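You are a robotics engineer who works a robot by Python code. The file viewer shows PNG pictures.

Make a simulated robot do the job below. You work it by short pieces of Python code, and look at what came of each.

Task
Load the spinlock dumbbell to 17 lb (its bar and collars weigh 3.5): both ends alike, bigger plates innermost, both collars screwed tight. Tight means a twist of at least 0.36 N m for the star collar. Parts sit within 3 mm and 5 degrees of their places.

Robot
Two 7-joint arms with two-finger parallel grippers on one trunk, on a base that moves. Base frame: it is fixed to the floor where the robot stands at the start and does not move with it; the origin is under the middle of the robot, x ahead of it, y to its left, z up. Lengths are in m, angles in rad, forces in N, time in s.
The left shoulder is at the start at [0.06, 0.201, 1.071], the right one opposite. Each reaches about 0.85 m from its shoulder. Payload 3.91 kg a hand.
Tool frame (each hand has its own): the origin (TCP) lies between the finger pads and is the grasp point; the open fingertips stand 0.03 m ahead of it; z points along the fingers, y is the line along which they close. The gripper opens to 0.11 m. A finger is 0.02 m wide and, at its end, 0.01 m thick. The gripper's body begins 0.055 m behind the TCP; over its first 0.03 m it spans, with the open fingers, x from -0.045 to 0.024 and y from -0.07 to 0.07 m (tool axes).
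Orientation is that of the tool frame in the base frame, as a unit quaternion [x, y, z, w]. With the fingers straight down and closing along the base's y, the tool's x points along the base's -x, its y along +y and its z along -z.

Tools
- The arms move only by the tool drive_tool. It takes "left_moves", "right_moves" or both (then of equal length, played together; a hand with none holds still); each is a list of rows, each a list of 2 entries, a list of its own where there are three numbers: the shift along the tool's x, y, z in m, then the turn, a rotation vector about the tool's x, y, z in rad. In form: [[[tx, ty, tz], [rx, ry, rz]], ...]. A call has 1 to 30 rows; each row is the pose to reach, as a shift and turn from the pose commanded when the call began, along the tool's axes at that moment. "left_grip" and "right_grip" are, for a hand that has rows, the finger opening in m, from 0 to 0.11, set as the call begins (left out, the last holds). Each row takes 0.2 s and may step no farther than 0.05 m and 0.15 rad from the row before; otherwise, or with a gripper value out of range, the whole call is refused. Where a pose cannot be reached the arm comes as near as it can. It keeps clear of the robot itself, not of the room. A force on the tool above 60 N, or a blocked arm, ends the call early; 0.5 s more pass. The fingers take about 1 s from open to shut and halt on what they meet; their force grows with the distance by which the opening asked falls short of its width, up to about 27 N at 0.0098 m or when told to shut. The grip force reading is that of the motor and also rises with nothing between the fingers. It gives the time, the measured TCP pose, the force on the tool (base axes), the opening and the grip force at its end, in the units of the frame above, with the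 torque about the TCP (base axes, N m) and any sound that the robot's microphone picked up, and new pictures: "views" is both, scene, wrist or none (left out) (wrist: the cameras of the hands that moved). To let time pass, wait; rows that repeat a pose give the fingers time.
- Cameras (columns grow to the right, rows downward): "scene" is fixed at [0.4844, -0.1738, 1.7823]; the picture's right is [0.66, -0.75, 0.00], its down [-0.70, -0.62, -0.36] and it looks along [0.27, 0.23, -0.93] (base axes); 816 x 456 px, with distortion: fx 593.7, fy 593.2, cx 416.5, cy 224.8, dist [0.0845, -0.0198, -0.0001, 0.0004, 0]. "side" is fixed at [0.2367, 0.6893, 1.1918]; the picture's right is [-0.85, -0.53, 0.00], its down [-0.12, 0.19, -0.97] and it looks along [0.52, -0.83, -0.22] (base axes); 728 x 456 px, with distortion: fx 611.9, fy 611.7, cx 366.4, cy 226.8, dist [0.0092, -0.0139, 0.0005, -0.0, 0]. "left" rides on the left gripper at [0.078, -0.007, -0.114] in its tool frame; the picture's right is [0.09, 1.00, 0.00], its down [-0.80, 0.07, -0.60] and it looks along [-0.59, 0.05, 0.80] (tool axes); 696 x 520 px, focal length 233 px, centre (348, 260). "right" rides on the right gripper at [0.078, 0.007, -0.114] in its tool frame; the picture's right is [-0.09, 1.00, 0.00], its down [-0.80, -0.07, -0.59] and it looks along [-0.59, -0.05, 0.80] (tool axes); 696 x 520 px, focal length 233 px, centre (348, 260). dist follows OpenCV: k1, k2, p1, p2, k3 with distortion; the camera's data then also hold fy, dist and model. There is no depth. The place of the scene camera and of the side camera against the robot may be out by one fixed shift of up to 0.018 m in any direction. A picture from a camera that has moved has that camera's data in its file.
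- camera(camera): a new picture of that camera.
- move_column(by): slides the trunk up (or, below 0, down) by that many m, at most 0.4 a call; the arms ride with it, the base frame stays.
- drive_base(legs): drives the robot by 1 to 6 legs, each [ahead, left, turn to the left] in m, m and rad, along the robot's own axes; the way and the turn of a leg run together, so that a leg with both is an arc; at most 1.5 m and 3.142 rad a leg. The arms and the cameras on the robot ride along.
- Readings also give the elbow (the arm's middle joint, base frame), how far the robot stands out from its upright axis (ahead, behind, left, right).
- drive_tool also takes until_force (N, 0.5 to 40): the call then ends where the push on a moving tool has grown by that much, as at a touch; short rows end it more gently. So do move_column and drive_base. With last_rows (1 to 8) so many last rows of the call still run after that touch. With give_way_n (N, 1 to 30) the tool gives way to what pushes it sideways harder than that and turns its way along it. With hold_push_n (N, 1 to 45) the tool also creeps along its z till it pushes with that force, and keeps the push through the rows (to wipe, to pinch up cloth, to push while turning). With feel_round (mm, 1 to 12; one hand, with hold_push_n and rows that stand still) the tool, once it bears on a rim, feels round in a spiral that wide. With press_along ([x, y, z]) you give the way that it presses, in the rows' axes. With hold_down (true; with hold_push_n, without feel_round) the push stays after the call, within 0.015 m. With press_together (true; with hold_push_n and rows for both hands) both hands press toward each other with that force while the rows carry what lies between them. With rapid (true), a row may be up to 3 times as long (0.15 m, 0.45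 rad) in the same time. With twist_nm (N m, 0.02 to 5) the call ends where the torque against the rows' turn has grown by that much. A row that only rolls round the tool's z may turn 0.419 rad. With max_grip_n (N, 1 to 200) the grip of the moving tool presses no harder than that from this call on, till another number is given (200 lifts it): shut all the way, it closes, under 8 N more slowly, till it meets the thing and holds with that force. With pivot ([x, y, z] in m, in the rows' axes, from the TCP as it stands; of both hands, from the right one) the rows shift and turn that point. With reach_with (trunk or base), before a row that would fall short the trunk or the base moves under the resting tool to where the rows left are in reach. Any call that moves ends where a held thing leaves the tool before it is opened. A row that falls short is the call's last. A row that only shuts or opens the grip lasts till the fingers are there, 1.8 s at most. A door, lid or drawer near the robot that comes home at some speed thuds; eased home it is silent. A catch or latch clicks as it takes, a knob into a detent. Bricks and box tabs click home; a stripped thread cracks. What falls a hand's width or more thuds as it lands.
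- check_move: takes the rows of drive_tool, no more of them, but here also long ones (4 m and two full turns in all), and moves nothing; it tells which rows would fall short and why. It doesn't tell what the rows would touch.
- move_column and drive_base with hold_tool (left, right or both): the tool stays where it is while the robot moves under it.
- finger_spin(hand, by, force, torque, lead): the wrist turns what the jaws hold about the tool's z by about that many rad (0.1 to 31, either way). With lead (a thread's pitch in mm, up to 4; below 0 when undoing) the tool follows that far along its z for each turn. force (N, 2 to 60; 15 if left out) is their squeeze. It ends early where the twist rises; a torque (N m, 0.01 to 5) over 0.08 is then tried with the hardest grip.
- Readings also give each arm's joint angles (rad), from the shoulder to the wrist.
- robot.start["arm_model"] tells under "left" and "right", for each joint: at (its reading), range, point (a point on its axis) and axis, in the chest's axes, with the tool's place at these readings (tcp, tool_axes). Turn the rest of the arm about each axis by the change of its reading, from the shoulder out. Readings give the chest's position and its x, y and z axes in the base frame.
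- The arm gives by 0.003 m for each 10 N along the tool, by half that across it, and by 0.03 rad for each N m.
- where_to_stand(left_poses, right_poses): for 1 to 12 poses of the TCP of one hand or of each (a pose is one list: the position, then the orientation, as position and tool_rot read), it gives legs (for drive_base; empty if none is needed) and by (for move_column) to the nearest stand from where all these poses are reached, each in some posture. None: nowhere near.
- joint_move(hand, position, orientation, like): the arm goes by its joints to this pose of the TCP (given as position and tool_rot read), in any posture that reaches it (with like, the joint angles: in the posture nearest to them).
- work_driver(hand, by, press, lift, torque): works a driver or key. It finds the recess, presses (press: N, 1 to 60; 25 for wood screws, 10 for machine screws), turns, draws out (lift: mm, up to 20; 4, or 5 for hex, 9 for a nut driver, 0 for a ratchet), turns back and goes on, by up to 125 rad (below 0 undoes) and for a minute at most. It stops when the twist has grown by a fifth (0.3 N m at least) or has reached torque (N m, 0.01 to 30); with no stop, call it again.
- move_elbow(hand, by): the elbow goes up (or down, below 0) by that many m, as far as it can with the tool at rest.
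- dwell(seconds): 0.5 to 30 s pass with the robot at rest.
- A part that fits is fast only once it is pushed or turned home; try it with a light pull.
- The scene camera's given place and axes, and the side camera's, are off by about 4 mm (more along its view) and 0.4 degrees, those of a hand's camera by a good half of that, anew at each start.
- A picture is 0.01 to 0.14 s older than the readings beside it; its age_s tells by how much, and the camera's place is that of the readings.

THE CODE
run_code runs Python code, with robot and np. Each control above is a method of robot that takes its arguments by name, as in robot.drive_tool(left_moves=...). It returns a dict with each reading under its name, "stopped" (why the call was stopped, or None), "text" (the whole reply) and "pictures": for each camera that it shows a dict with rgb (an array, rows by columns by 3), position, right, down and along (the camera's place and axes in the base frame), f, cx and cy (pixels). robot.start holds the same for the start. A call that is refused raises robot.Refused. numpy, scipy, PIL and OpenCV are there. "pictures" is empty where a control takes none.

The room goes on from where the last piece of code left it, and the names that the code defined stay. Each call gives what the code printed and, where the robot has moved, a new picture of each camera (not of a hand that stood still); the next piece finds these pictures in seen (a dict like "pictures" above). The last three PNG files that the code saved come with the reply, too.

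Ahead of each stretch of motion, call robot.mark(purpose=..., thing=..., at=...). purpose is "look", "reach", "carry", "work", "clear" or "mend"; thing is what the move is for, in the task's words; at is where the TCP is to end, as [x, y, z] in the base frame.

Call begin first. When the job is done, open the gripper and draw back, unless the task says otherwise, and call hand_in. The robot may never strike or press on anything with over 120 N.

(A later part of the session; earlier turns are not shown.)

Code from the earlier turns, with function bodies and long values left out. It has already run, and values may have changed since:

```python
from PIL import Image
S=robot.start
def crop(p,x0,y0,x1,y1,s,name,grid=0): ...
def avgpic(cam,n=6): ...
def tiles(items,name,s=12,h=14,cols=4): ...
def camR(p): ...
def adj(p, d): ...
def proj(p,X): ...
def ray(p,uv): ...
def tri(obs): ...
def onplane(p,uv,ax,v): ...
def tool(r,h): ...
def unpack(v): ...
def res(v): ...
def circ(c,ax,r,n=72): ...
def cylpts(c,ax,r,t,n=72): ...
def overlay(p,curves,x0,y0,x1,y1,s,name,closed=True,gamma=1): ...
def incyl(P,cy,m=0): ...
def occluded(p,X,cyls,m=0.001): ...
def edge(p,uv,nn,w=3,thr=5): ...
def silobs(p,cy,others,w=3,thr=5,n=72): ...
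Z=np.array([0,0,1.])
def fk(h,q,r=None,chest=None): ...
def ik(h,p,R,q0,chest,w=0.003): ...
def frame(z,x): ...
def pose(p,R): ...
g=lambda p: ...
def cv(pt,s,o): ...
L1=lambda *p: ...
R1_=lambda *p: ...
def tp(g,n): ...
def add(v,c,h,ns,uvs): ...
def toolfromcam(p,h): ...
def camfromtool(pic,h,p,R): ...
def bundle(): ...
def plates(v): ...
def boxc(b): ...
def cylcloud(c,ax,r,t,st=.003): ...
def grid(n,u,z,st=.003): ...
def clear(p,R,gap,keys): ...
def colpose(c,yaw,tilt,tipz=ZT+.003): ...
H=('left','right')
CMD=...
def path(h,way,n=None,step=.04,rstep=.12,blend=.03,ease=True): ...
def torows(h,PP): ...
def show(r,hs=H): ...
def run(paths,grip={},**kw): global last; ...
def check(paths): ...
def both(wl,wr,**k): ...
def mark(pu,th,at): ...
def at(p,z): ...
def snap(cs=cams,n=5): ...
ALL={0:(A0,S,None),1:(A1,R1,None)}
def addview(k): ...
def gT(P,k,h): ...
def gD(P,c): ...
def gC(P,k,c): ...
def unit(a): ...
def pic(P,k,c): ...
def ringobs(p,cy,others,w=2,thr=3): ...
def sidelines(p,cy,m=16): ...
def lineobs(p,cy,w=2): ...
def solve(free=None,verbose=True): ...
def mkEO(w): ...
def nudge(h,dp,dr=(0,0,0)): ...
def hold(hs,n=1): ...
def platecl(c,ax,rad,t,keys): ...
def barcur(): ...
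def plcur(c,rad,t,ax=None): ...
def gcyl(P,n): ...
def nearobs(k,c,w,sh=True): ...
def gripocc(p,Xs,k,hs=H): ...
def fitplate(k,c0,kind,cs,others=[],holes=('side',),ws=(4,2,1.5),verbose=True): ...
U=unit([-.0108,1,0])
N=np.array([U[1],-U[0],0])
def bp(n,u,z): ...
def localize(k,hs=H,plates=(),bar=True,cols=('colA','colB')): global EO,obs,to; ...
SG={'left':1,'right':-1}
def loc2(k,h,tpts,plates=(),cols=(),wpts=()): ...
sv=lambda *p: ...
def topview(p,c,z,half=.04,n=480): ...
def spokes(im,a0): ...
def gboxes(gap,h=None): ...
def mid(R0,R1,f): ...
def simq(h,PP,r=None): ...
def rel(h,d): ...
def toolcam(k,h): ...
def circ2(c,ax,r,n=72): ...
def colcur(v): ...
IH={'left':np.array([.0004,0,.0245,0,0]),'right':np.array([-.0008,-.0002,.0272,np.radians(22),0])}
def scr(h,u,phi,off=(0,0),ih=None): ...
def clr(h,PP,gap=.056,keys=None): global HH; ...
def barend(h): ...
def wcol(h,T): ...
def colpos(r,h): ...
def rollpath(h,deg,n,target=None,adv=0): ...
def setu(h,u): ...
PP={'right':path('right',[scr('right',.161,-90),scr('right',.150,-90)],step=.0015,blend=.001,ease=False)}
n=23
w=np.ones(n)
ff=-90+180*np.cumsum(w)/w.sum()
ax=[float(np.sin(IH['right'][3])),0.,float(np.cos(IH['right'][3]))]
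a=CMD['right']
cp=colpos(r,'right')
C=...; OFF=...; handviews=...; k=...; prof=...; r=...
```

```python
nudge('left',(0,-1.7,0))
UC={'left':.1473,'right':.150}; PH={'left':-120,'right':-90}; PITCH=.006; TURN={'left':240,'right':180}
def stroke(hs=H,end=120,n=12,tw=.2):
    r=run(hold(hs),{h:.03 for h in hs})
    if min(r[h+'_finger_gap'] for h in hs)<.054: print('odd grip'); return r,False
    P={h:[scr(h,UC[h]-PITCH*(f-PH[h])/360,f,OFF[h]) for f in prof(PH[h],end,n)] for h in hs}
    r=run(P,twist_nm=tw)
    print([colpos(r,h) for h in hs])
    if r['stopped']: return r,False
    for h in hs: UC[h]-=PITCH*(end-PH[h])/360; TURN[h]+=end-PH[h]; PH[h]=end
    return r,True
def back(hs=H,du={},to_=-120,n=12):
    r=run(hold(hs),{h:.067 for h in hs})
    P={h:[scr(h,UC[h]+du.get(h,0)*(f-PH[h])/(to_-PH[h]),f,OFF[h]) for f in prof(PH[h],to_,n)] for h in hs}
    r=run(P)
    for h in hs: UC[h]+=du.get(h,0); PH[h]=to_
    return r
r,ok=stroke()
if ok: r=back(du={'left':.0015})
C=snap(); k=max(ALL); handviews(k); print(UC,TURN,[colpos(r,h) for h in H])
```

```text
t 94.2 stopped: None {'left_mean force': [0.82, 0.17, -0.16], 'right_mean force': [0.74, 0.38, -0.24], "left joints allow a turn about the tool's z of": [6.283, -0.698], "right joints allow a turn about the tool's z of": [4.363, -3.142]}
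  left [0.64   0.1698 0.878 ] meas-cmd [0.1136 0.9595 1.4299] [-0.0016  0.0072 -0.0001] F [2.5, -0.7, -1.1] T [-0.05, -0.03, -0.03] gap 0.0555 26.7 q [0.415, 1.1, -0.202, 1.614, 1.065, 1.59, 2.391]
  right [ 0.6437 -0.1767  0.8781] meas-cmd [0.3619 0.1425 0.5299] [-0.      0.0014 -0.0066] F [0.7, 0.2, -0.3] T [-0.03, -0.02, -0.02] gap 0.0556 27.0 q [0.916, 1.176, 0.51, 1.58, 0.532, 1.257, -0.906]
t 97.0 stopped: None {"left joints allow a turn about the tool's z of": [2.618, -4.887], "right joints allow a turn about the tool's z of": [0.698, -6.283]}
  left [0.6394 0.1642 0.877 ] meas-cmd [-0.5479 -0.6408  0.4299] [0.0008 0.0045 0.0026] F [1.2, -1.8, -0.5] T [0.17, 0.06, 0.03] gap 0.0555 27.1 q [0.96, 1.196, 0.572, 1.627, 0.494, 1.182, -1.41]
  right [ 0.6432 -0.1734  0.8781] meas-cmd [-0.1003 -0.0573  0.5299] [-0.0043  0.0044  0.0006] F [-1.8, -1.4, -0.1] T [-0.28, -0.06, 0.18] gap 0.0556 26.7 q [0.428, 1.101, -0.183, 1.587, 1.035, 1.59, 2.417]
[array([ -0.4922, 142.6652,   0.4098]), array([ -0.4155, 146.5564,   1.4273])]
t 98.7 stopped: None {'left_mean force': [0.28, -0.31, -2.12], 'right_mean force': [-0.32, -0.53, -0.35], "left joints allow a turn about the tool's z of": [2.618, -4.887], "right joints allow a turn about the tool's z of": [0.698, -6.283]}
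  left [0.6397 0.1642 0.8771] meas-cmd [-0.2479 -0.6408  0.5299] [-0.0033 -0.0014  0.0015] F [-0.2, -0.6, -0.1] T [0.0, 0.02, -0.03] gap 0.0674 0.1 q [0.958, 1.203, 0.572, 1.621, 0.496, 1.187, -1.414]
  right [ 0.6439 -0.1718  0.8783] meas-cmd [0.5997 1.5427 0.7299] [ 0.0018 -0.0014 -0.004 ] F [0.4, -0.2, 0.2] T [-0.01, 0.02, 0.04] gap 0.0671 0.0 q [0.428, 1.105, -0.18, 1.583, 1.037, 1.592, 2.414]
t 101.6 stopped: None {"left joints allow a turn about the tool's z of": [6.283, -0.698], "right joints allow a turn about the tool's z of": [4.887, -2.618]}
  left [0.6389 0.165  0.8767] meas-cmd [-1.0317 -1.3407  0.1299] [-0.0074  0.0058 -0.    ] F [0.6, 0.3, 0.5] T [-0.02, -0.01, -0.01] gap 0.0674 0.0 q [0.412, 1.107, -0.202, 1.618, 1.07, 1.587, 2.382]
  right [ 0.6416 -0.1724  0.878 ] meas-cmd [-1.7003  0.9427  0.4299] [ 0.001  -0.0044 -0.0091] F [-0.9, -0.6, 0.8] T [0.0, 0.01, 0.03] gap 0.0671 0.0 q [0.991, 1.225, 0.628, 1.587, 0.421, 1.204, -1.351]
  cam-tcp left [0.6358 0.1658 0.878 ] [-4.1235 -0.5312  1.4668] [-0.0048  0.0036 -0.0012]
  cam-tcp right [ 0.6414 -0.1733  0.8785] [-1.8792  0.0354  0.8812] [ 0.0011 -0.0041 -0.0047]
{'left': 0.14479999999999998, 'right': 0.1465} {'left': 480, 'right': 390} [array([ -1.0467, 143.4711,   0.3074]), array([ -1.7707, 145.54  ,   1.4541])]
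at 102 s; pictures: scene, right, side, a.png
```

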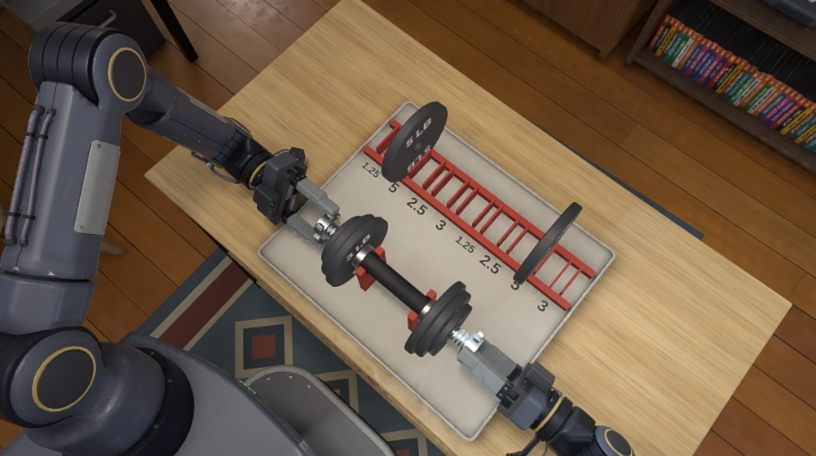

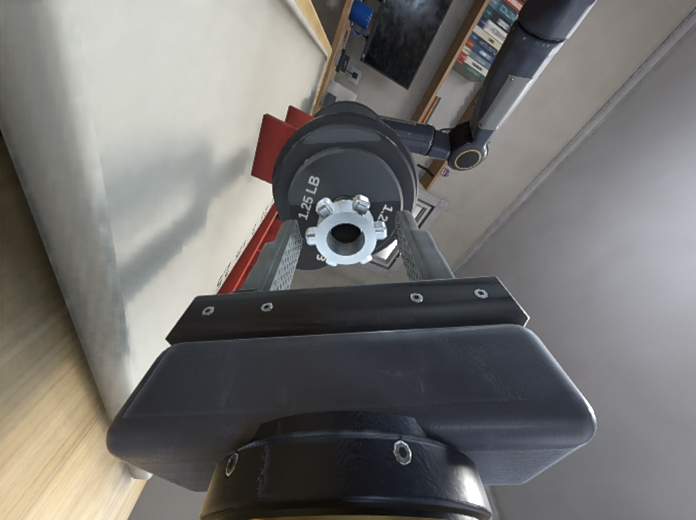

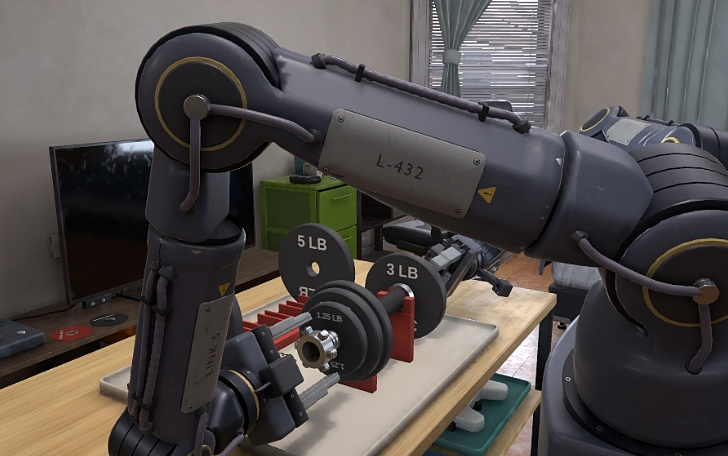

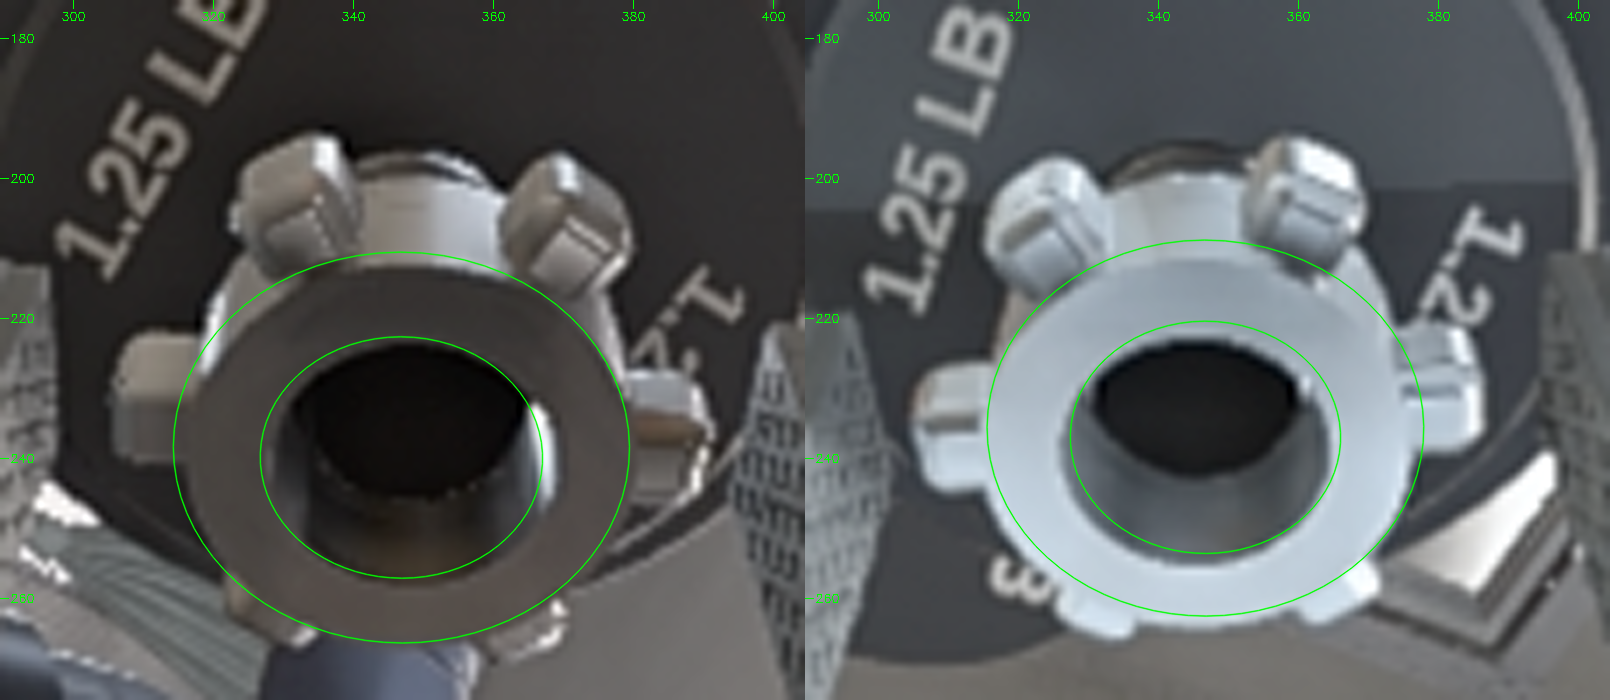

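```python
_show=show
def show(r,hs=H):
    print('t',r['t'],r['stopped'] or '',{k:v for k,v in r.items() if k not in S and 'joints allow' not in k and 'mean force' not in k and 'stopped in' not in k} or '',*[f"| {h} F{r[h+'_wrist_force']} T{r[h+'_ft_torque']} g{r[h+'_finger_gap']}" for h in hs])
for i in range(4):
    r,ok=stroke()
    if not ok or max(np.linalg.norm(r[h+'_wrist_force']) for h in H)>12: break
    r=back()
C=snap(); k=max(ALL); handviews(k); print(UC,TURN,[colpos(r,h) for h in H])
Image.fromarray(np.hstack([crop(g(C['side']),295,300,375,380,7,'b.png',10),crop(g(C['scene']),300,195,380,275,7,'b.png',10),crop(g(C['scene']),415,295,495,375,7,'b.png',10)])).save('b.png')
```

```text
t 102.8   | left F[-1.0, 0.3, 0.9] T[-0.04, -0.01, 0.01] g0.0552 | right F[3.6, -1.7, -0.3] T[-0.08, -0.04, 0.02] g0.0553
t 105.7   | left F[-3.1, 0.8, -0.2] T[0.14, 0.06, 0.0] g0.0552 | right F[0.1, -1.5, -0.9] T[-0.09, -0.06, 0.08] g0.0553
[array([ -0.5829, 141.7655,   0.9185]), array([  0.2904, 141.4631,   0.9843])]
t 107.3   | left F[-0.1, -0.3, 0.0] T[0.0, 0.02, 0.02] g0.0673 | right F[0.1, -0.3, 0.0] T[0.02, -0.03, 0.02] g0.0674
t 110.4   | left F[-0.7, -0.4, -0.5] T[0.0, 0.01, -0.04] g0.0673 | right F[-0.4, 0.7, -0.5] T[0.04, -0.02, 0.04] g0.0674
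t 111.1   | left F[0.5, 0.2, 1.1] T[-0.01, 0.02, 0.03] g0.0554 | right F[-0.5, 1.2, -0.5] T[-0.04, 0.0, 0.03] g0.0554
t 114.2   | left F[-1.7, -2.6, 0.2] T[0.15, 0.05, 0.01] g0.0551 | right F[-1.8, 2.0, -0.3] T[-0.1, -0.06, 0.07] g0.0553
[array([  0.164 , 134.5563,   1.0331]), array([ -0.5171, 138.2546,   1.7607])]
t 114.9   | left F[-1.6, 0.7, 0.9] T[0.01, 0.04, 0.01] g0.0674 | right F[-0.4, -0.2, 1.1] T[-0.01, -0.02, -0.01] g0.0672
t 117.8   | left F[1.2, -0.1, 1.0] T[0.01, -0.04, -0.04] g0.0674 | right F[0.0, 0.1, 0.2] T[0.01, 0.03, 0.0] g0.0672
t 119.0   | left F[-1.5, 0.6, 0.0] T[-0.02, 0.06, -0.04] g0.0555 | right F[-0.9, -1.2, 0.1] T[0.05, -0.02, -0.03] g0.0555
t 121.8   | left F[0.6, -2.1, -0.4] T[0.16, 0.04, -0.02] g0.0555 | right F[1.0, 0.6, -3.8] T[-0.01, -0.05, 0.01] g0.0555
[array([ -0.8149, 132.6672,   0.9085]), array([ -0.2075, 134.2572,   1.4422])]
t 123.6   | left F[0.3, -0.1, -0.6] T[0.03, -0.01, 0.01] g0.0676 | right F[-0.1, 1.0, 0.6] T[-0.02, 0.03, -0.01] g0.0677
t 126.5   | left F[0.3, -0.2, -0.5] T[-0.02, -0.05, -0.01] g0.0676 | right F[0.3, 0.4, -1.0] T[0.01, -0.05, 0.04] g0.0677
t 127.2   | left F[0.1, 0.2, -0.6] T[-0.01, 0.02, 0.01] g0.0553 | right F[0.6, 0.0, -0.4] T[-0.03, -0.01, -0.05] g0.0554
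t 130.1   | left F[-4.2, -3.0, 0.7] T[0.12, 0.07, 0.05] g0.0557 | right F[-5.1, -0.8, -0.6] T[0.04, -0.03, 0.02] g0.0554
[array([  0.6884, 129.0513,   1.2847]), array([ -0.6595, 130.0519,   1.784 ])]
t 131.7   | left F[-0.7, -0.1, 0.1] T[0.0, -0.02, 0.01] g0.0674 | right F[-0.3, 0.7, 0.3] T[0.04, -0.03, -0.01] g0.0674
t 134.5   | left F[0.6, -0.4, 0.4] T[0.01, 0.02, -0.04] g0.0674 | right F[0.4, 0.1, 0.0] T[0.01, 0.01, 0.02] g0.0674
  cam-tcp left [0.6373 0.15   0.8777] [-2.7859 -0.3738  1.1722] [-0.0004  0.0069  0.0011]
  cam-tcp right [ 0.642  -0.1563  0.8789] [-1.162   0.9998  1.3061] [-0.0001 -0.0079 -0.0001]
{'left': 0.12879999999999997, 'right': 0.13049999999999998} {'left': 1440, 'right': 1350} [array([ -0.7433, 128.6671,   1.1482]), array([ -0.7577, 129.0508,   1.9093])]
at 134 s; pictures: scene, right, left, side, a.png, b.png
```

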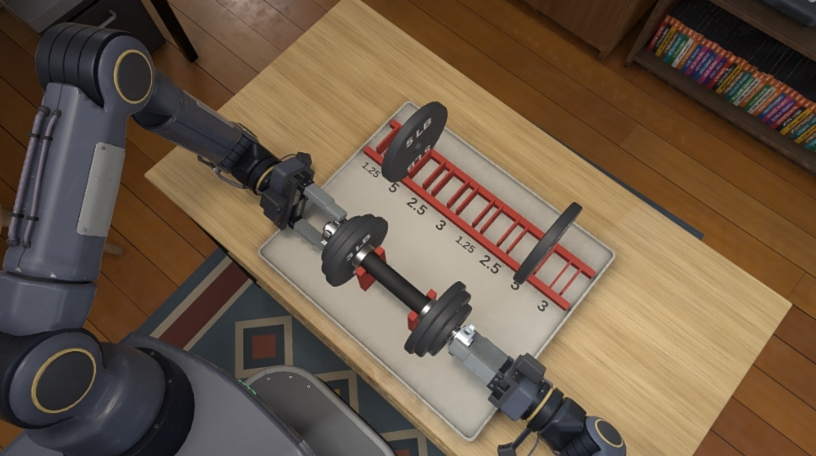

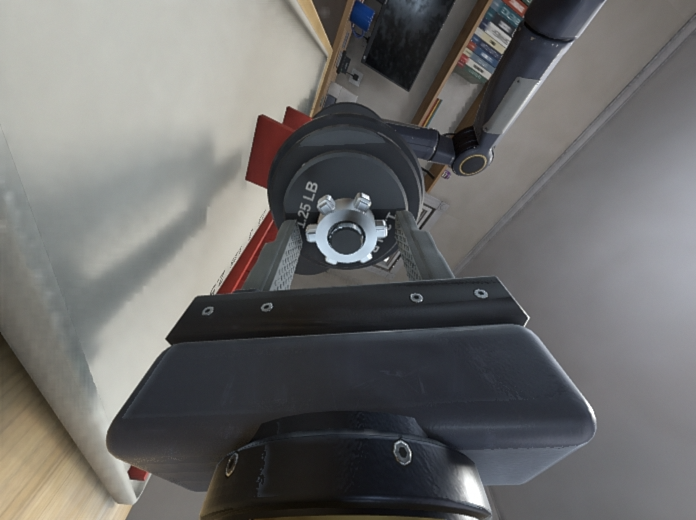

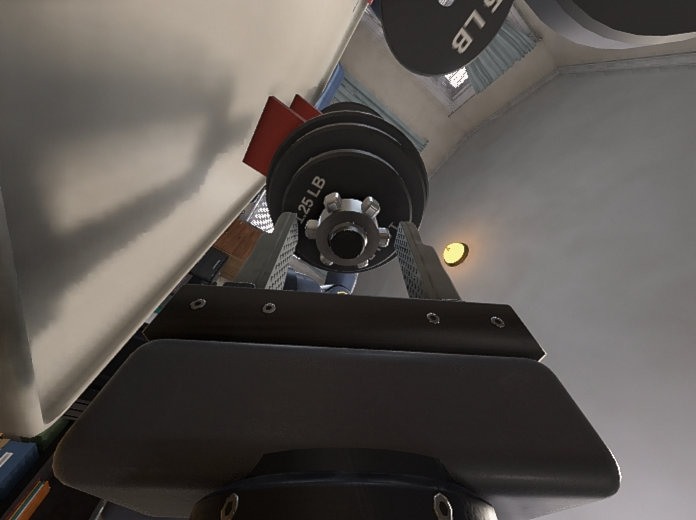

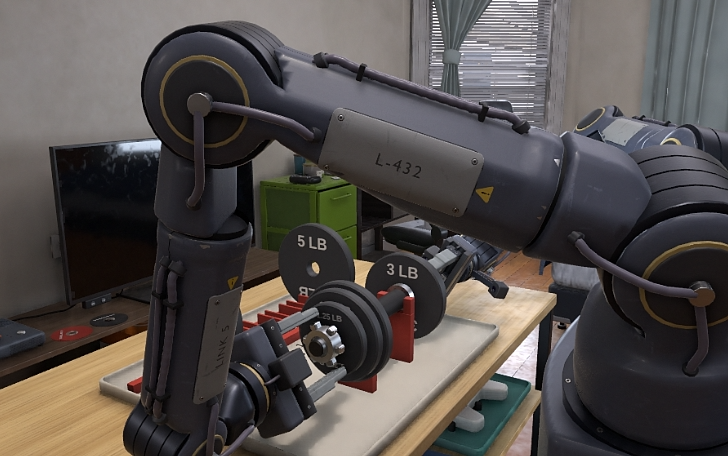

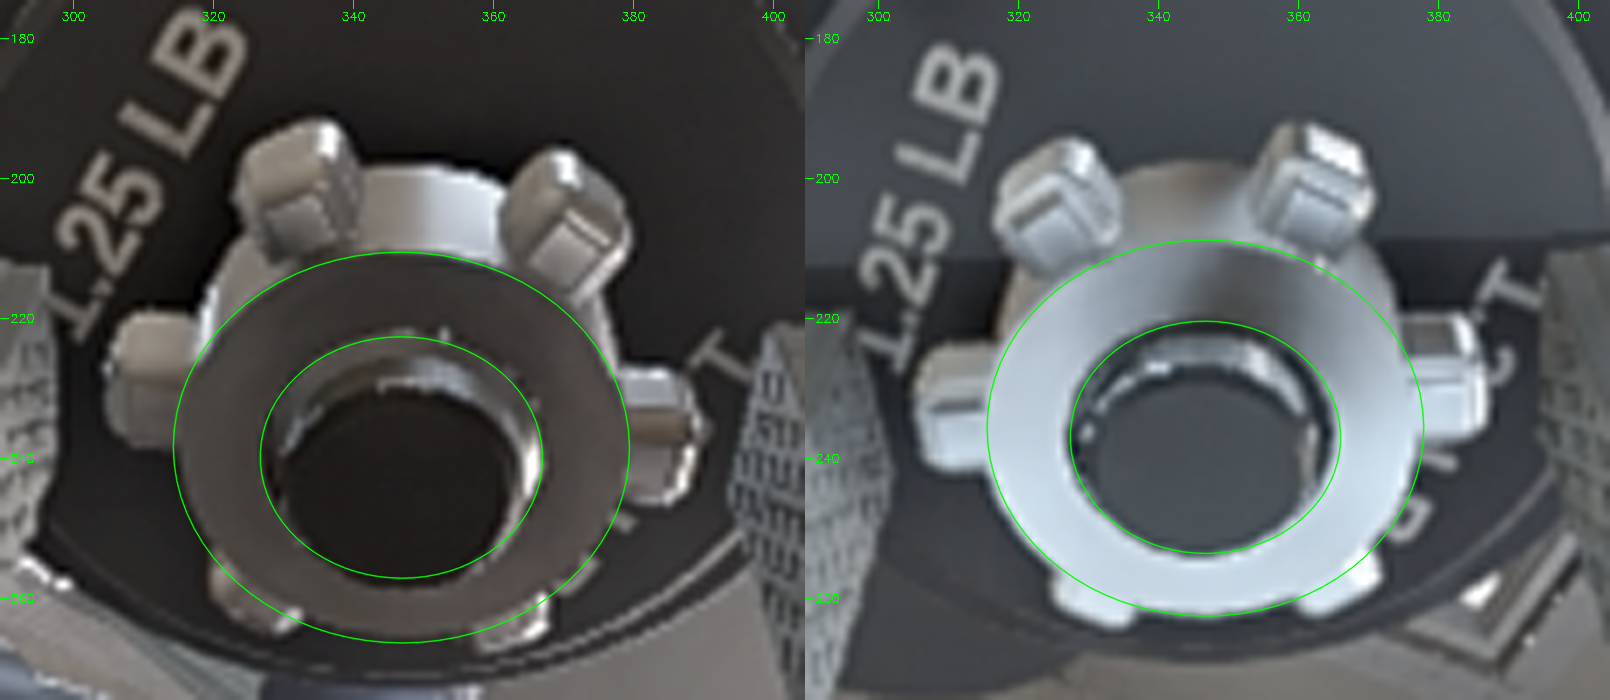

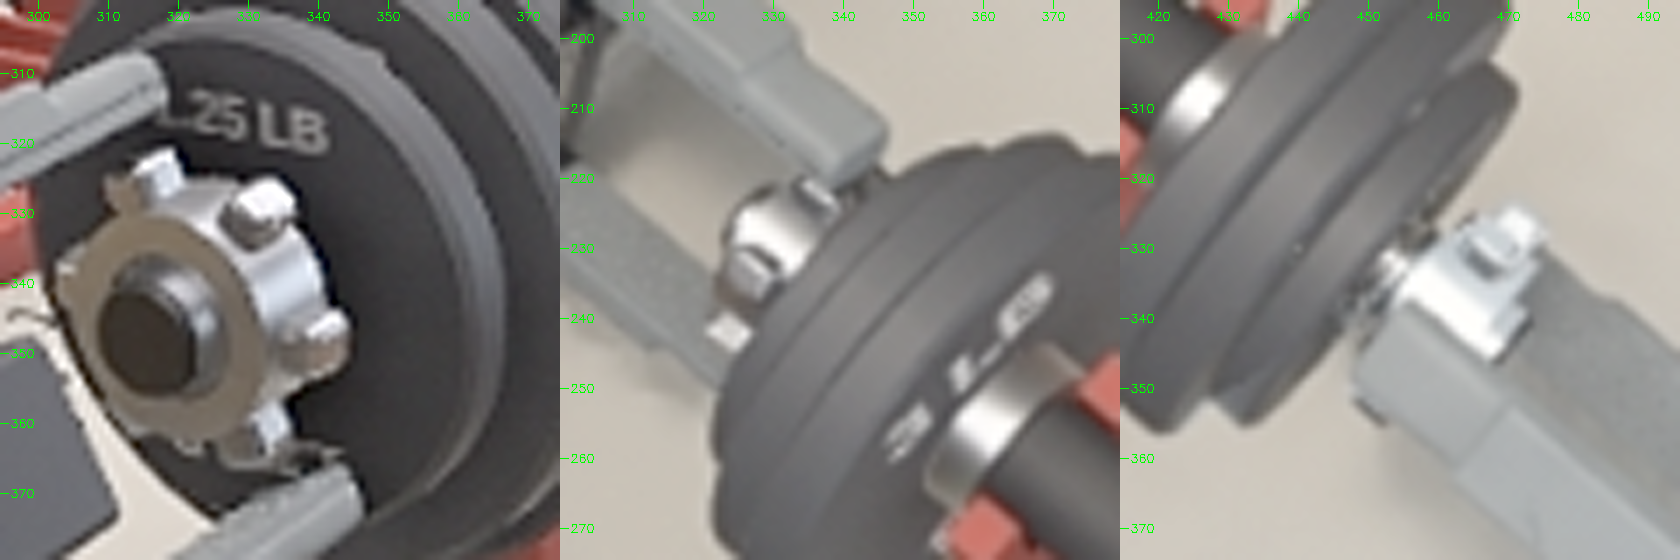

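```python
PITCH=.00635
r,ok=stroke(n=15,tw=.18)
if ok: r=back()
C=snap(); k=max(ALL); handviews(k); print(UC,TURN,[colpos(r,h) for h in H])
def endviews(): Image.fromarray(np.hstack([crop(g(C['side']),295,300,375,380,7,'b.png',10),crop(g(C['scene']),300,195,380,275,7,'b.png',10),crop(g(C['scene']),415,295,495,375,7,'b.png',10)])).save('b.png')
endviews()
```

```text
t 135.2   | left F[-1.6, -0.8, 0.7] T[-0.03, 0.01, 0.0] g0.0552 | right F[0.7, 2.5, 0.0] T[0.04, -0.01, -0.06] g0.0555
t 138.6   | left F[4.6, -1.3, 0.5] T[0.08, 0.06, 0.07] g0.0552 | right F[-1.3, 1.5, -0.6] T[-0.09, -0.06, 0.0] g0.0553
[array([ -0.4183, 124.763 ,   1.5021]), array([ -0.1914, 125.1565,   0.9085])]
t 140.2   | left F[-0.9, 0.6, -0.1] T[0.02, -0.02, 0.03] g0.0675 | right F[0.6, 1.4, 1.1] T[-0.03, -0.02, 0.0] g0.0676
t 143.1   | left F[-0.4, -0.6, -0.1] T[0.01, -0.04, 0.02] g0.0675 | right F[-0.3, 0.2, -0.3] T[-0.03, 0.0, 0.0] g0.0676
  cam-tcp left [0.6395 0.1462 0.8778] [-0.6751  0.0671  1.1947] [0.0007 0.0061 0.0001]
  cam-tcp right [ 0.6427 -0.1525  0.879 ] [-0.4305  0.6235  1.4013] [-0.0018 -0.0021 -0.0044]
{'left': 0.12456666666666663, 'right': 0.12626666666666664} {'left': 1680, 'right': 1590} [array([ -0.6423, 124.7652,   1.6992]), array([ -0.7162, 125.9504,   1.6033])]
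at 143 s; pictures: scene, right, left, side, a.png, b.png
```

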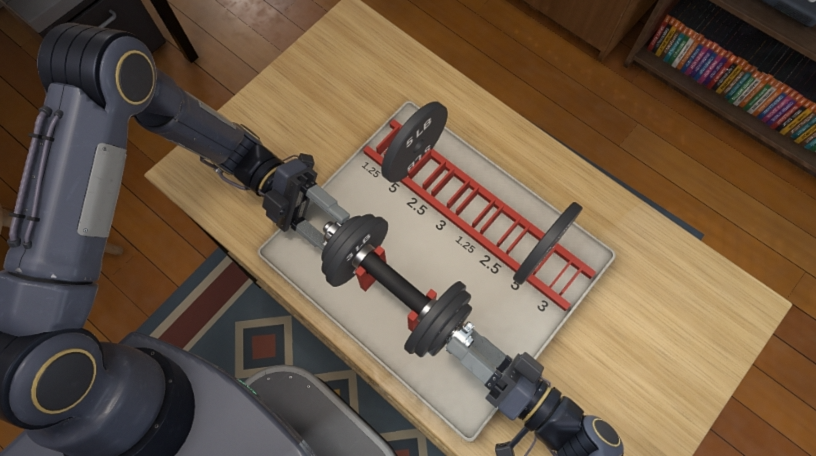

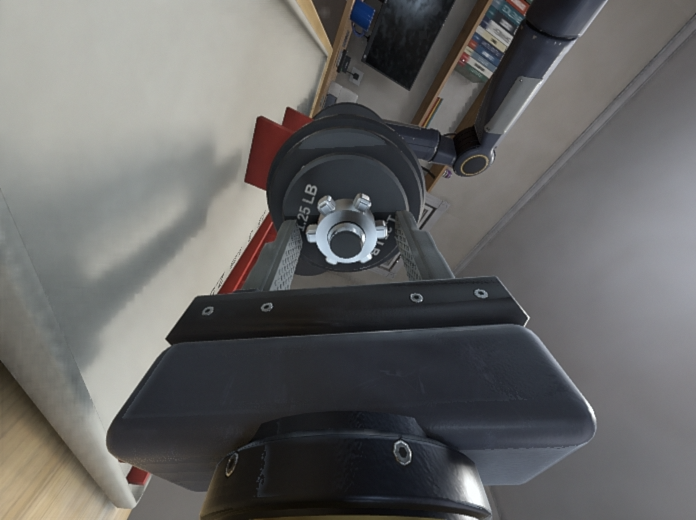

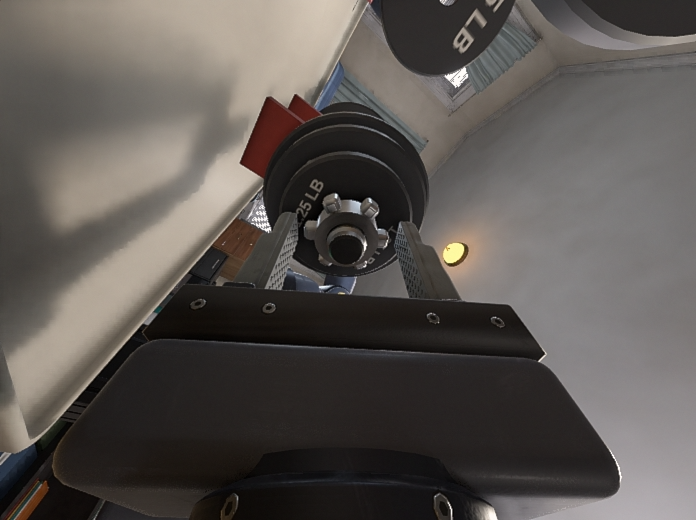

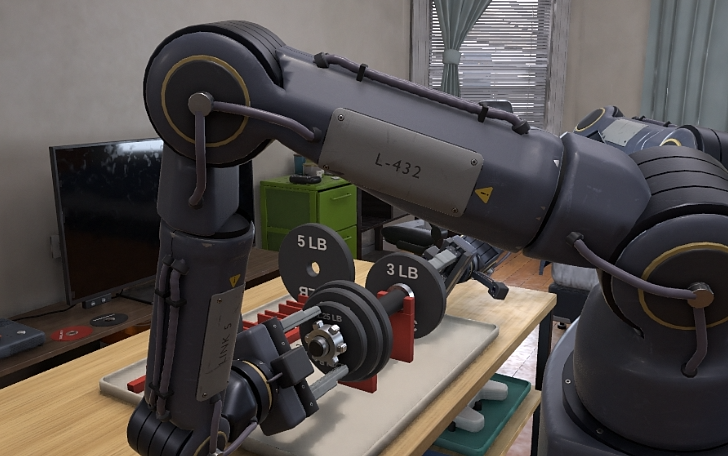

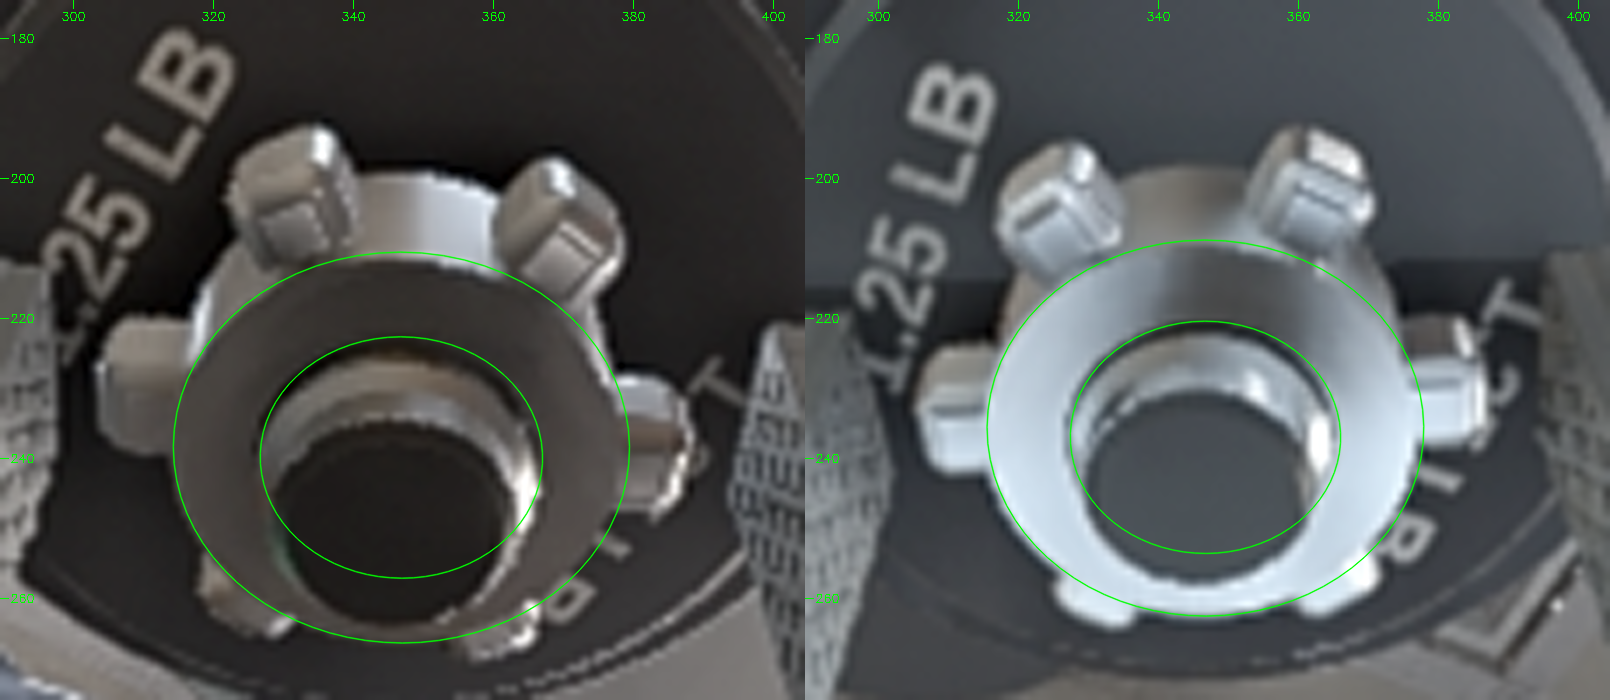

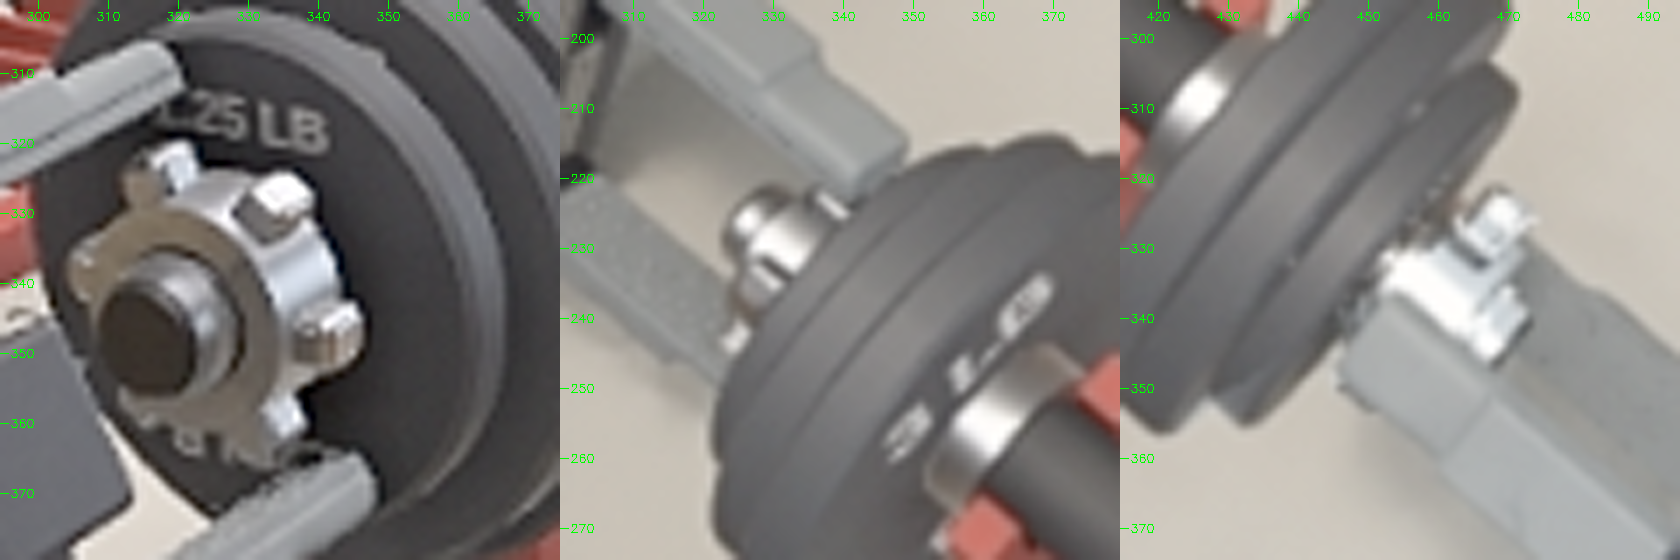

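```python
def phi(r,h): return np.degrees((frame(-SG[h]*U,Z).inv()*tool(r,h)[1]).as_rotvec()[2])
def sync(r,hs):
    for h in hs:
        f=phi(r,h); UC[h]-=PITCH*(f-PH[h])/360; TURN[h]+=f-PH[h]; PH[h]=f; CMD[h]=scr(h,UC[h],f,OFF[h])
r,ok=stroke(n=30,tw=.15)
if not ok: sync(r,H)
print(PH,UC,[phi(r,h) for h in H])
C=snap(); k=max(ALL); handviews(k); endviews()
```

```text
t 144.2   | left F[-0.7, 0.2, -0.2] T[0.04, 0.02, 0.05] g0.056 | right F[0.2, -0.2, 0.0] T[0.0, 0.02, -0.01] g0.0553
t 148.1 stopped in row 18 (left hand): the torque grew by the amount asked; the commanded pose is now the measured one  | left F[2.7, -0.6, 2.2] T[-0.02, -0.13, -0.02] g0.0554 | right F[2.5, -0.5, 0.8] T[-0.07, -0.04, -0.01] g0.0553
[array([  0.7818, 122.4491,   2.5656]), array([  0.5398, 123.2654,   1.2231])]
{'left': np.float64(6.019093444690953), 'right': np.float64(6.020907830670973)} {'left': np.float64(0.12234382987951722), 'right': np.float64(0.12404379787576453)} [np.float64(6.019093444690953), np.float64(6.020907830670973)]
  cam-tcp left [0.6389 0.1436 0.8785] [-1.2537 -0.3134  1.8971] [-0.0006 -0.0009 -0.    ]
  cam-tcp right [ 0.6416 -0.1515  0.8774] [-1.4692 -0.6259 -0.1293] [-0.0053 -0.0011  0.002 ]
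at 148 s; pictures: scene, right, left, side, a.png, b.png
```

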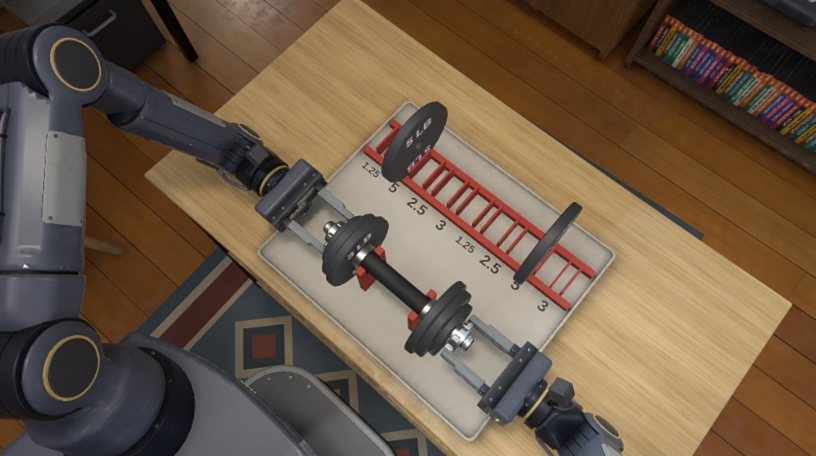

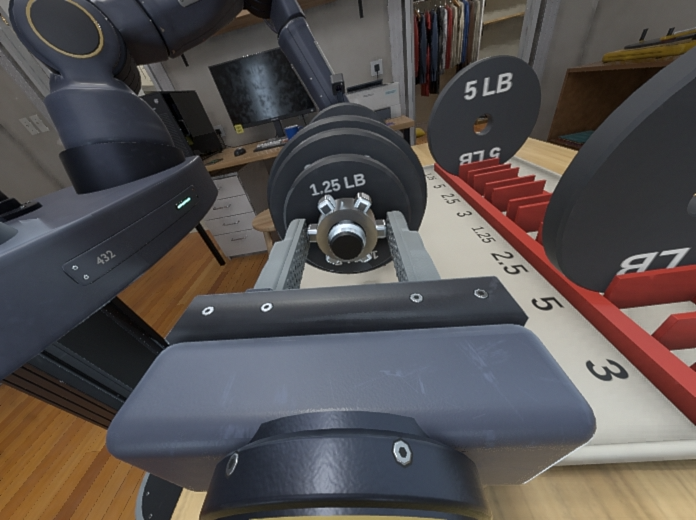

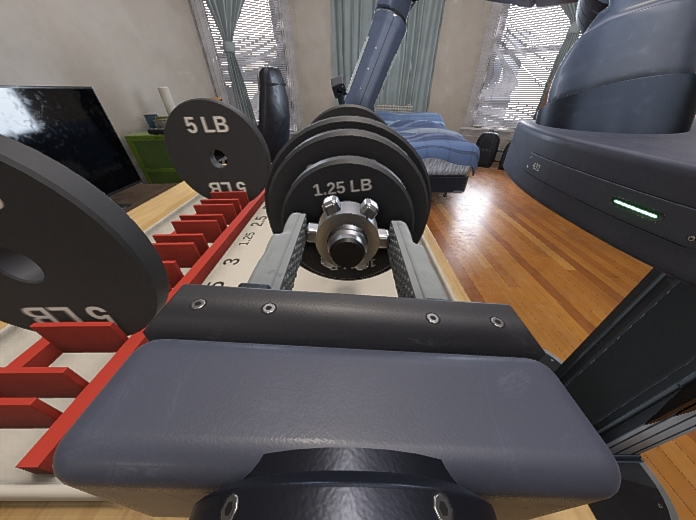

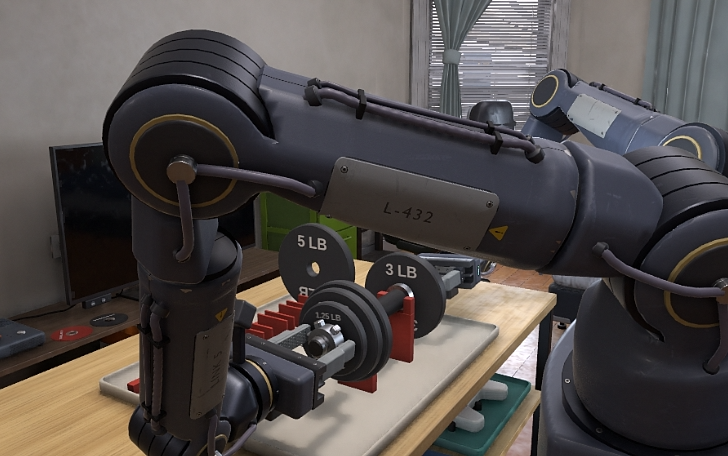

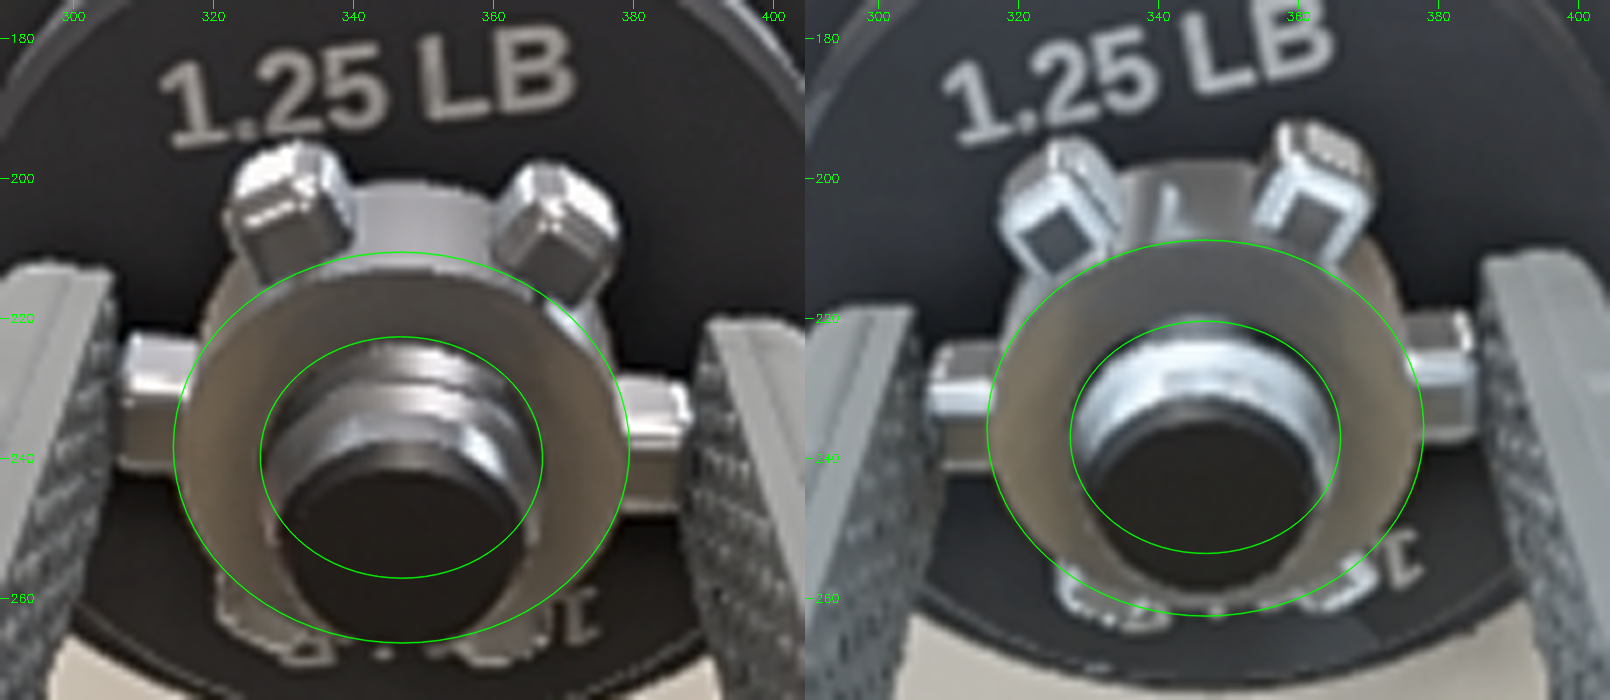

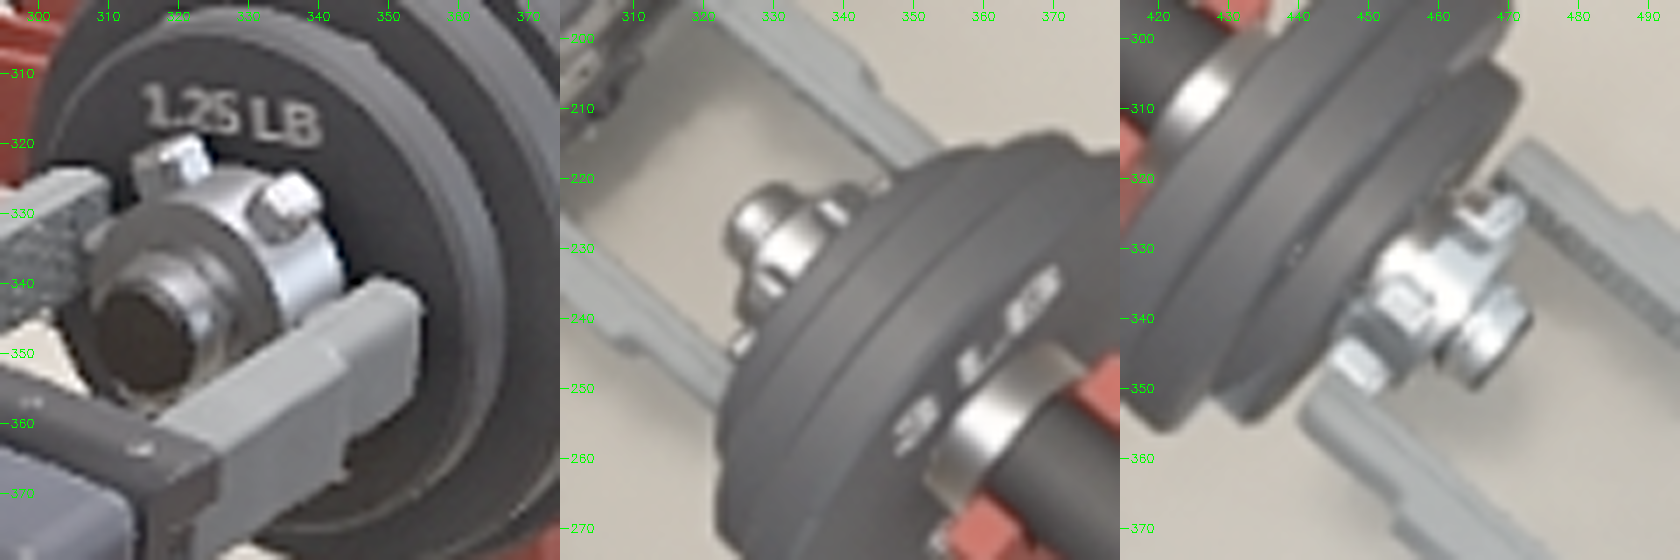

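```python
h='right'
P={h:[scr(h,UC[h]-PITCH*(f-PH[h])/360,f,OFF[h]) for f in np.r_[np.linspace(PH[h],66,7)[1:],np.arange(72,123,3.5)]]}
r=run(P,twist_nm=.2); sync(r,['right']); print(PH,[phi(r,h) for h in H],[colpos(r,h) for h in H]); show(r)
C=snap(); k=max(ALL); handviews(k); endviews()
```

```text
t 151.7 stopped in row 17 (right hand): the torque grew by the amount asked; the commanded pose is now the measured one  | right F[1.4, -1.3, 2.7] T[0.04, 0.16, -0.09] g0.0553
{'left': np.float64(6.019093444690953), 'right': np.float64(98.51187633963892)} [np.float64(6.073602724688954), np.float64(98.51187633963892)] [array([  0.2589, 122.4545,   2.5402]), array([  0.4783, 122.5641,   0.7136])]
t 151.7 stopped in row 17 (right hand): the torque grew by the amount asked; the commanded pose is now the measured one  | left F[0.9, -0.3, 2.0] T[-0.08, -0.3, -0.09] g0.0554 | right F[1.4, -1.3, 2.7] T[0.04, 0.16, -0.09] g0.0553
  cam-tcp left [0.6389 0.1433 0.8784] [-1.2785 -0.6137  1.8614] [ 0.0007 -0.0039  0.0003]
  cam-tcp right [ 0.6406 -0.148   0.8797] [-2.479   1.2069  2.0959] [ 0.0019 -0.0016 -0.0002]
at 152 s; pictures: scene, right, side, a.png, b.png
```

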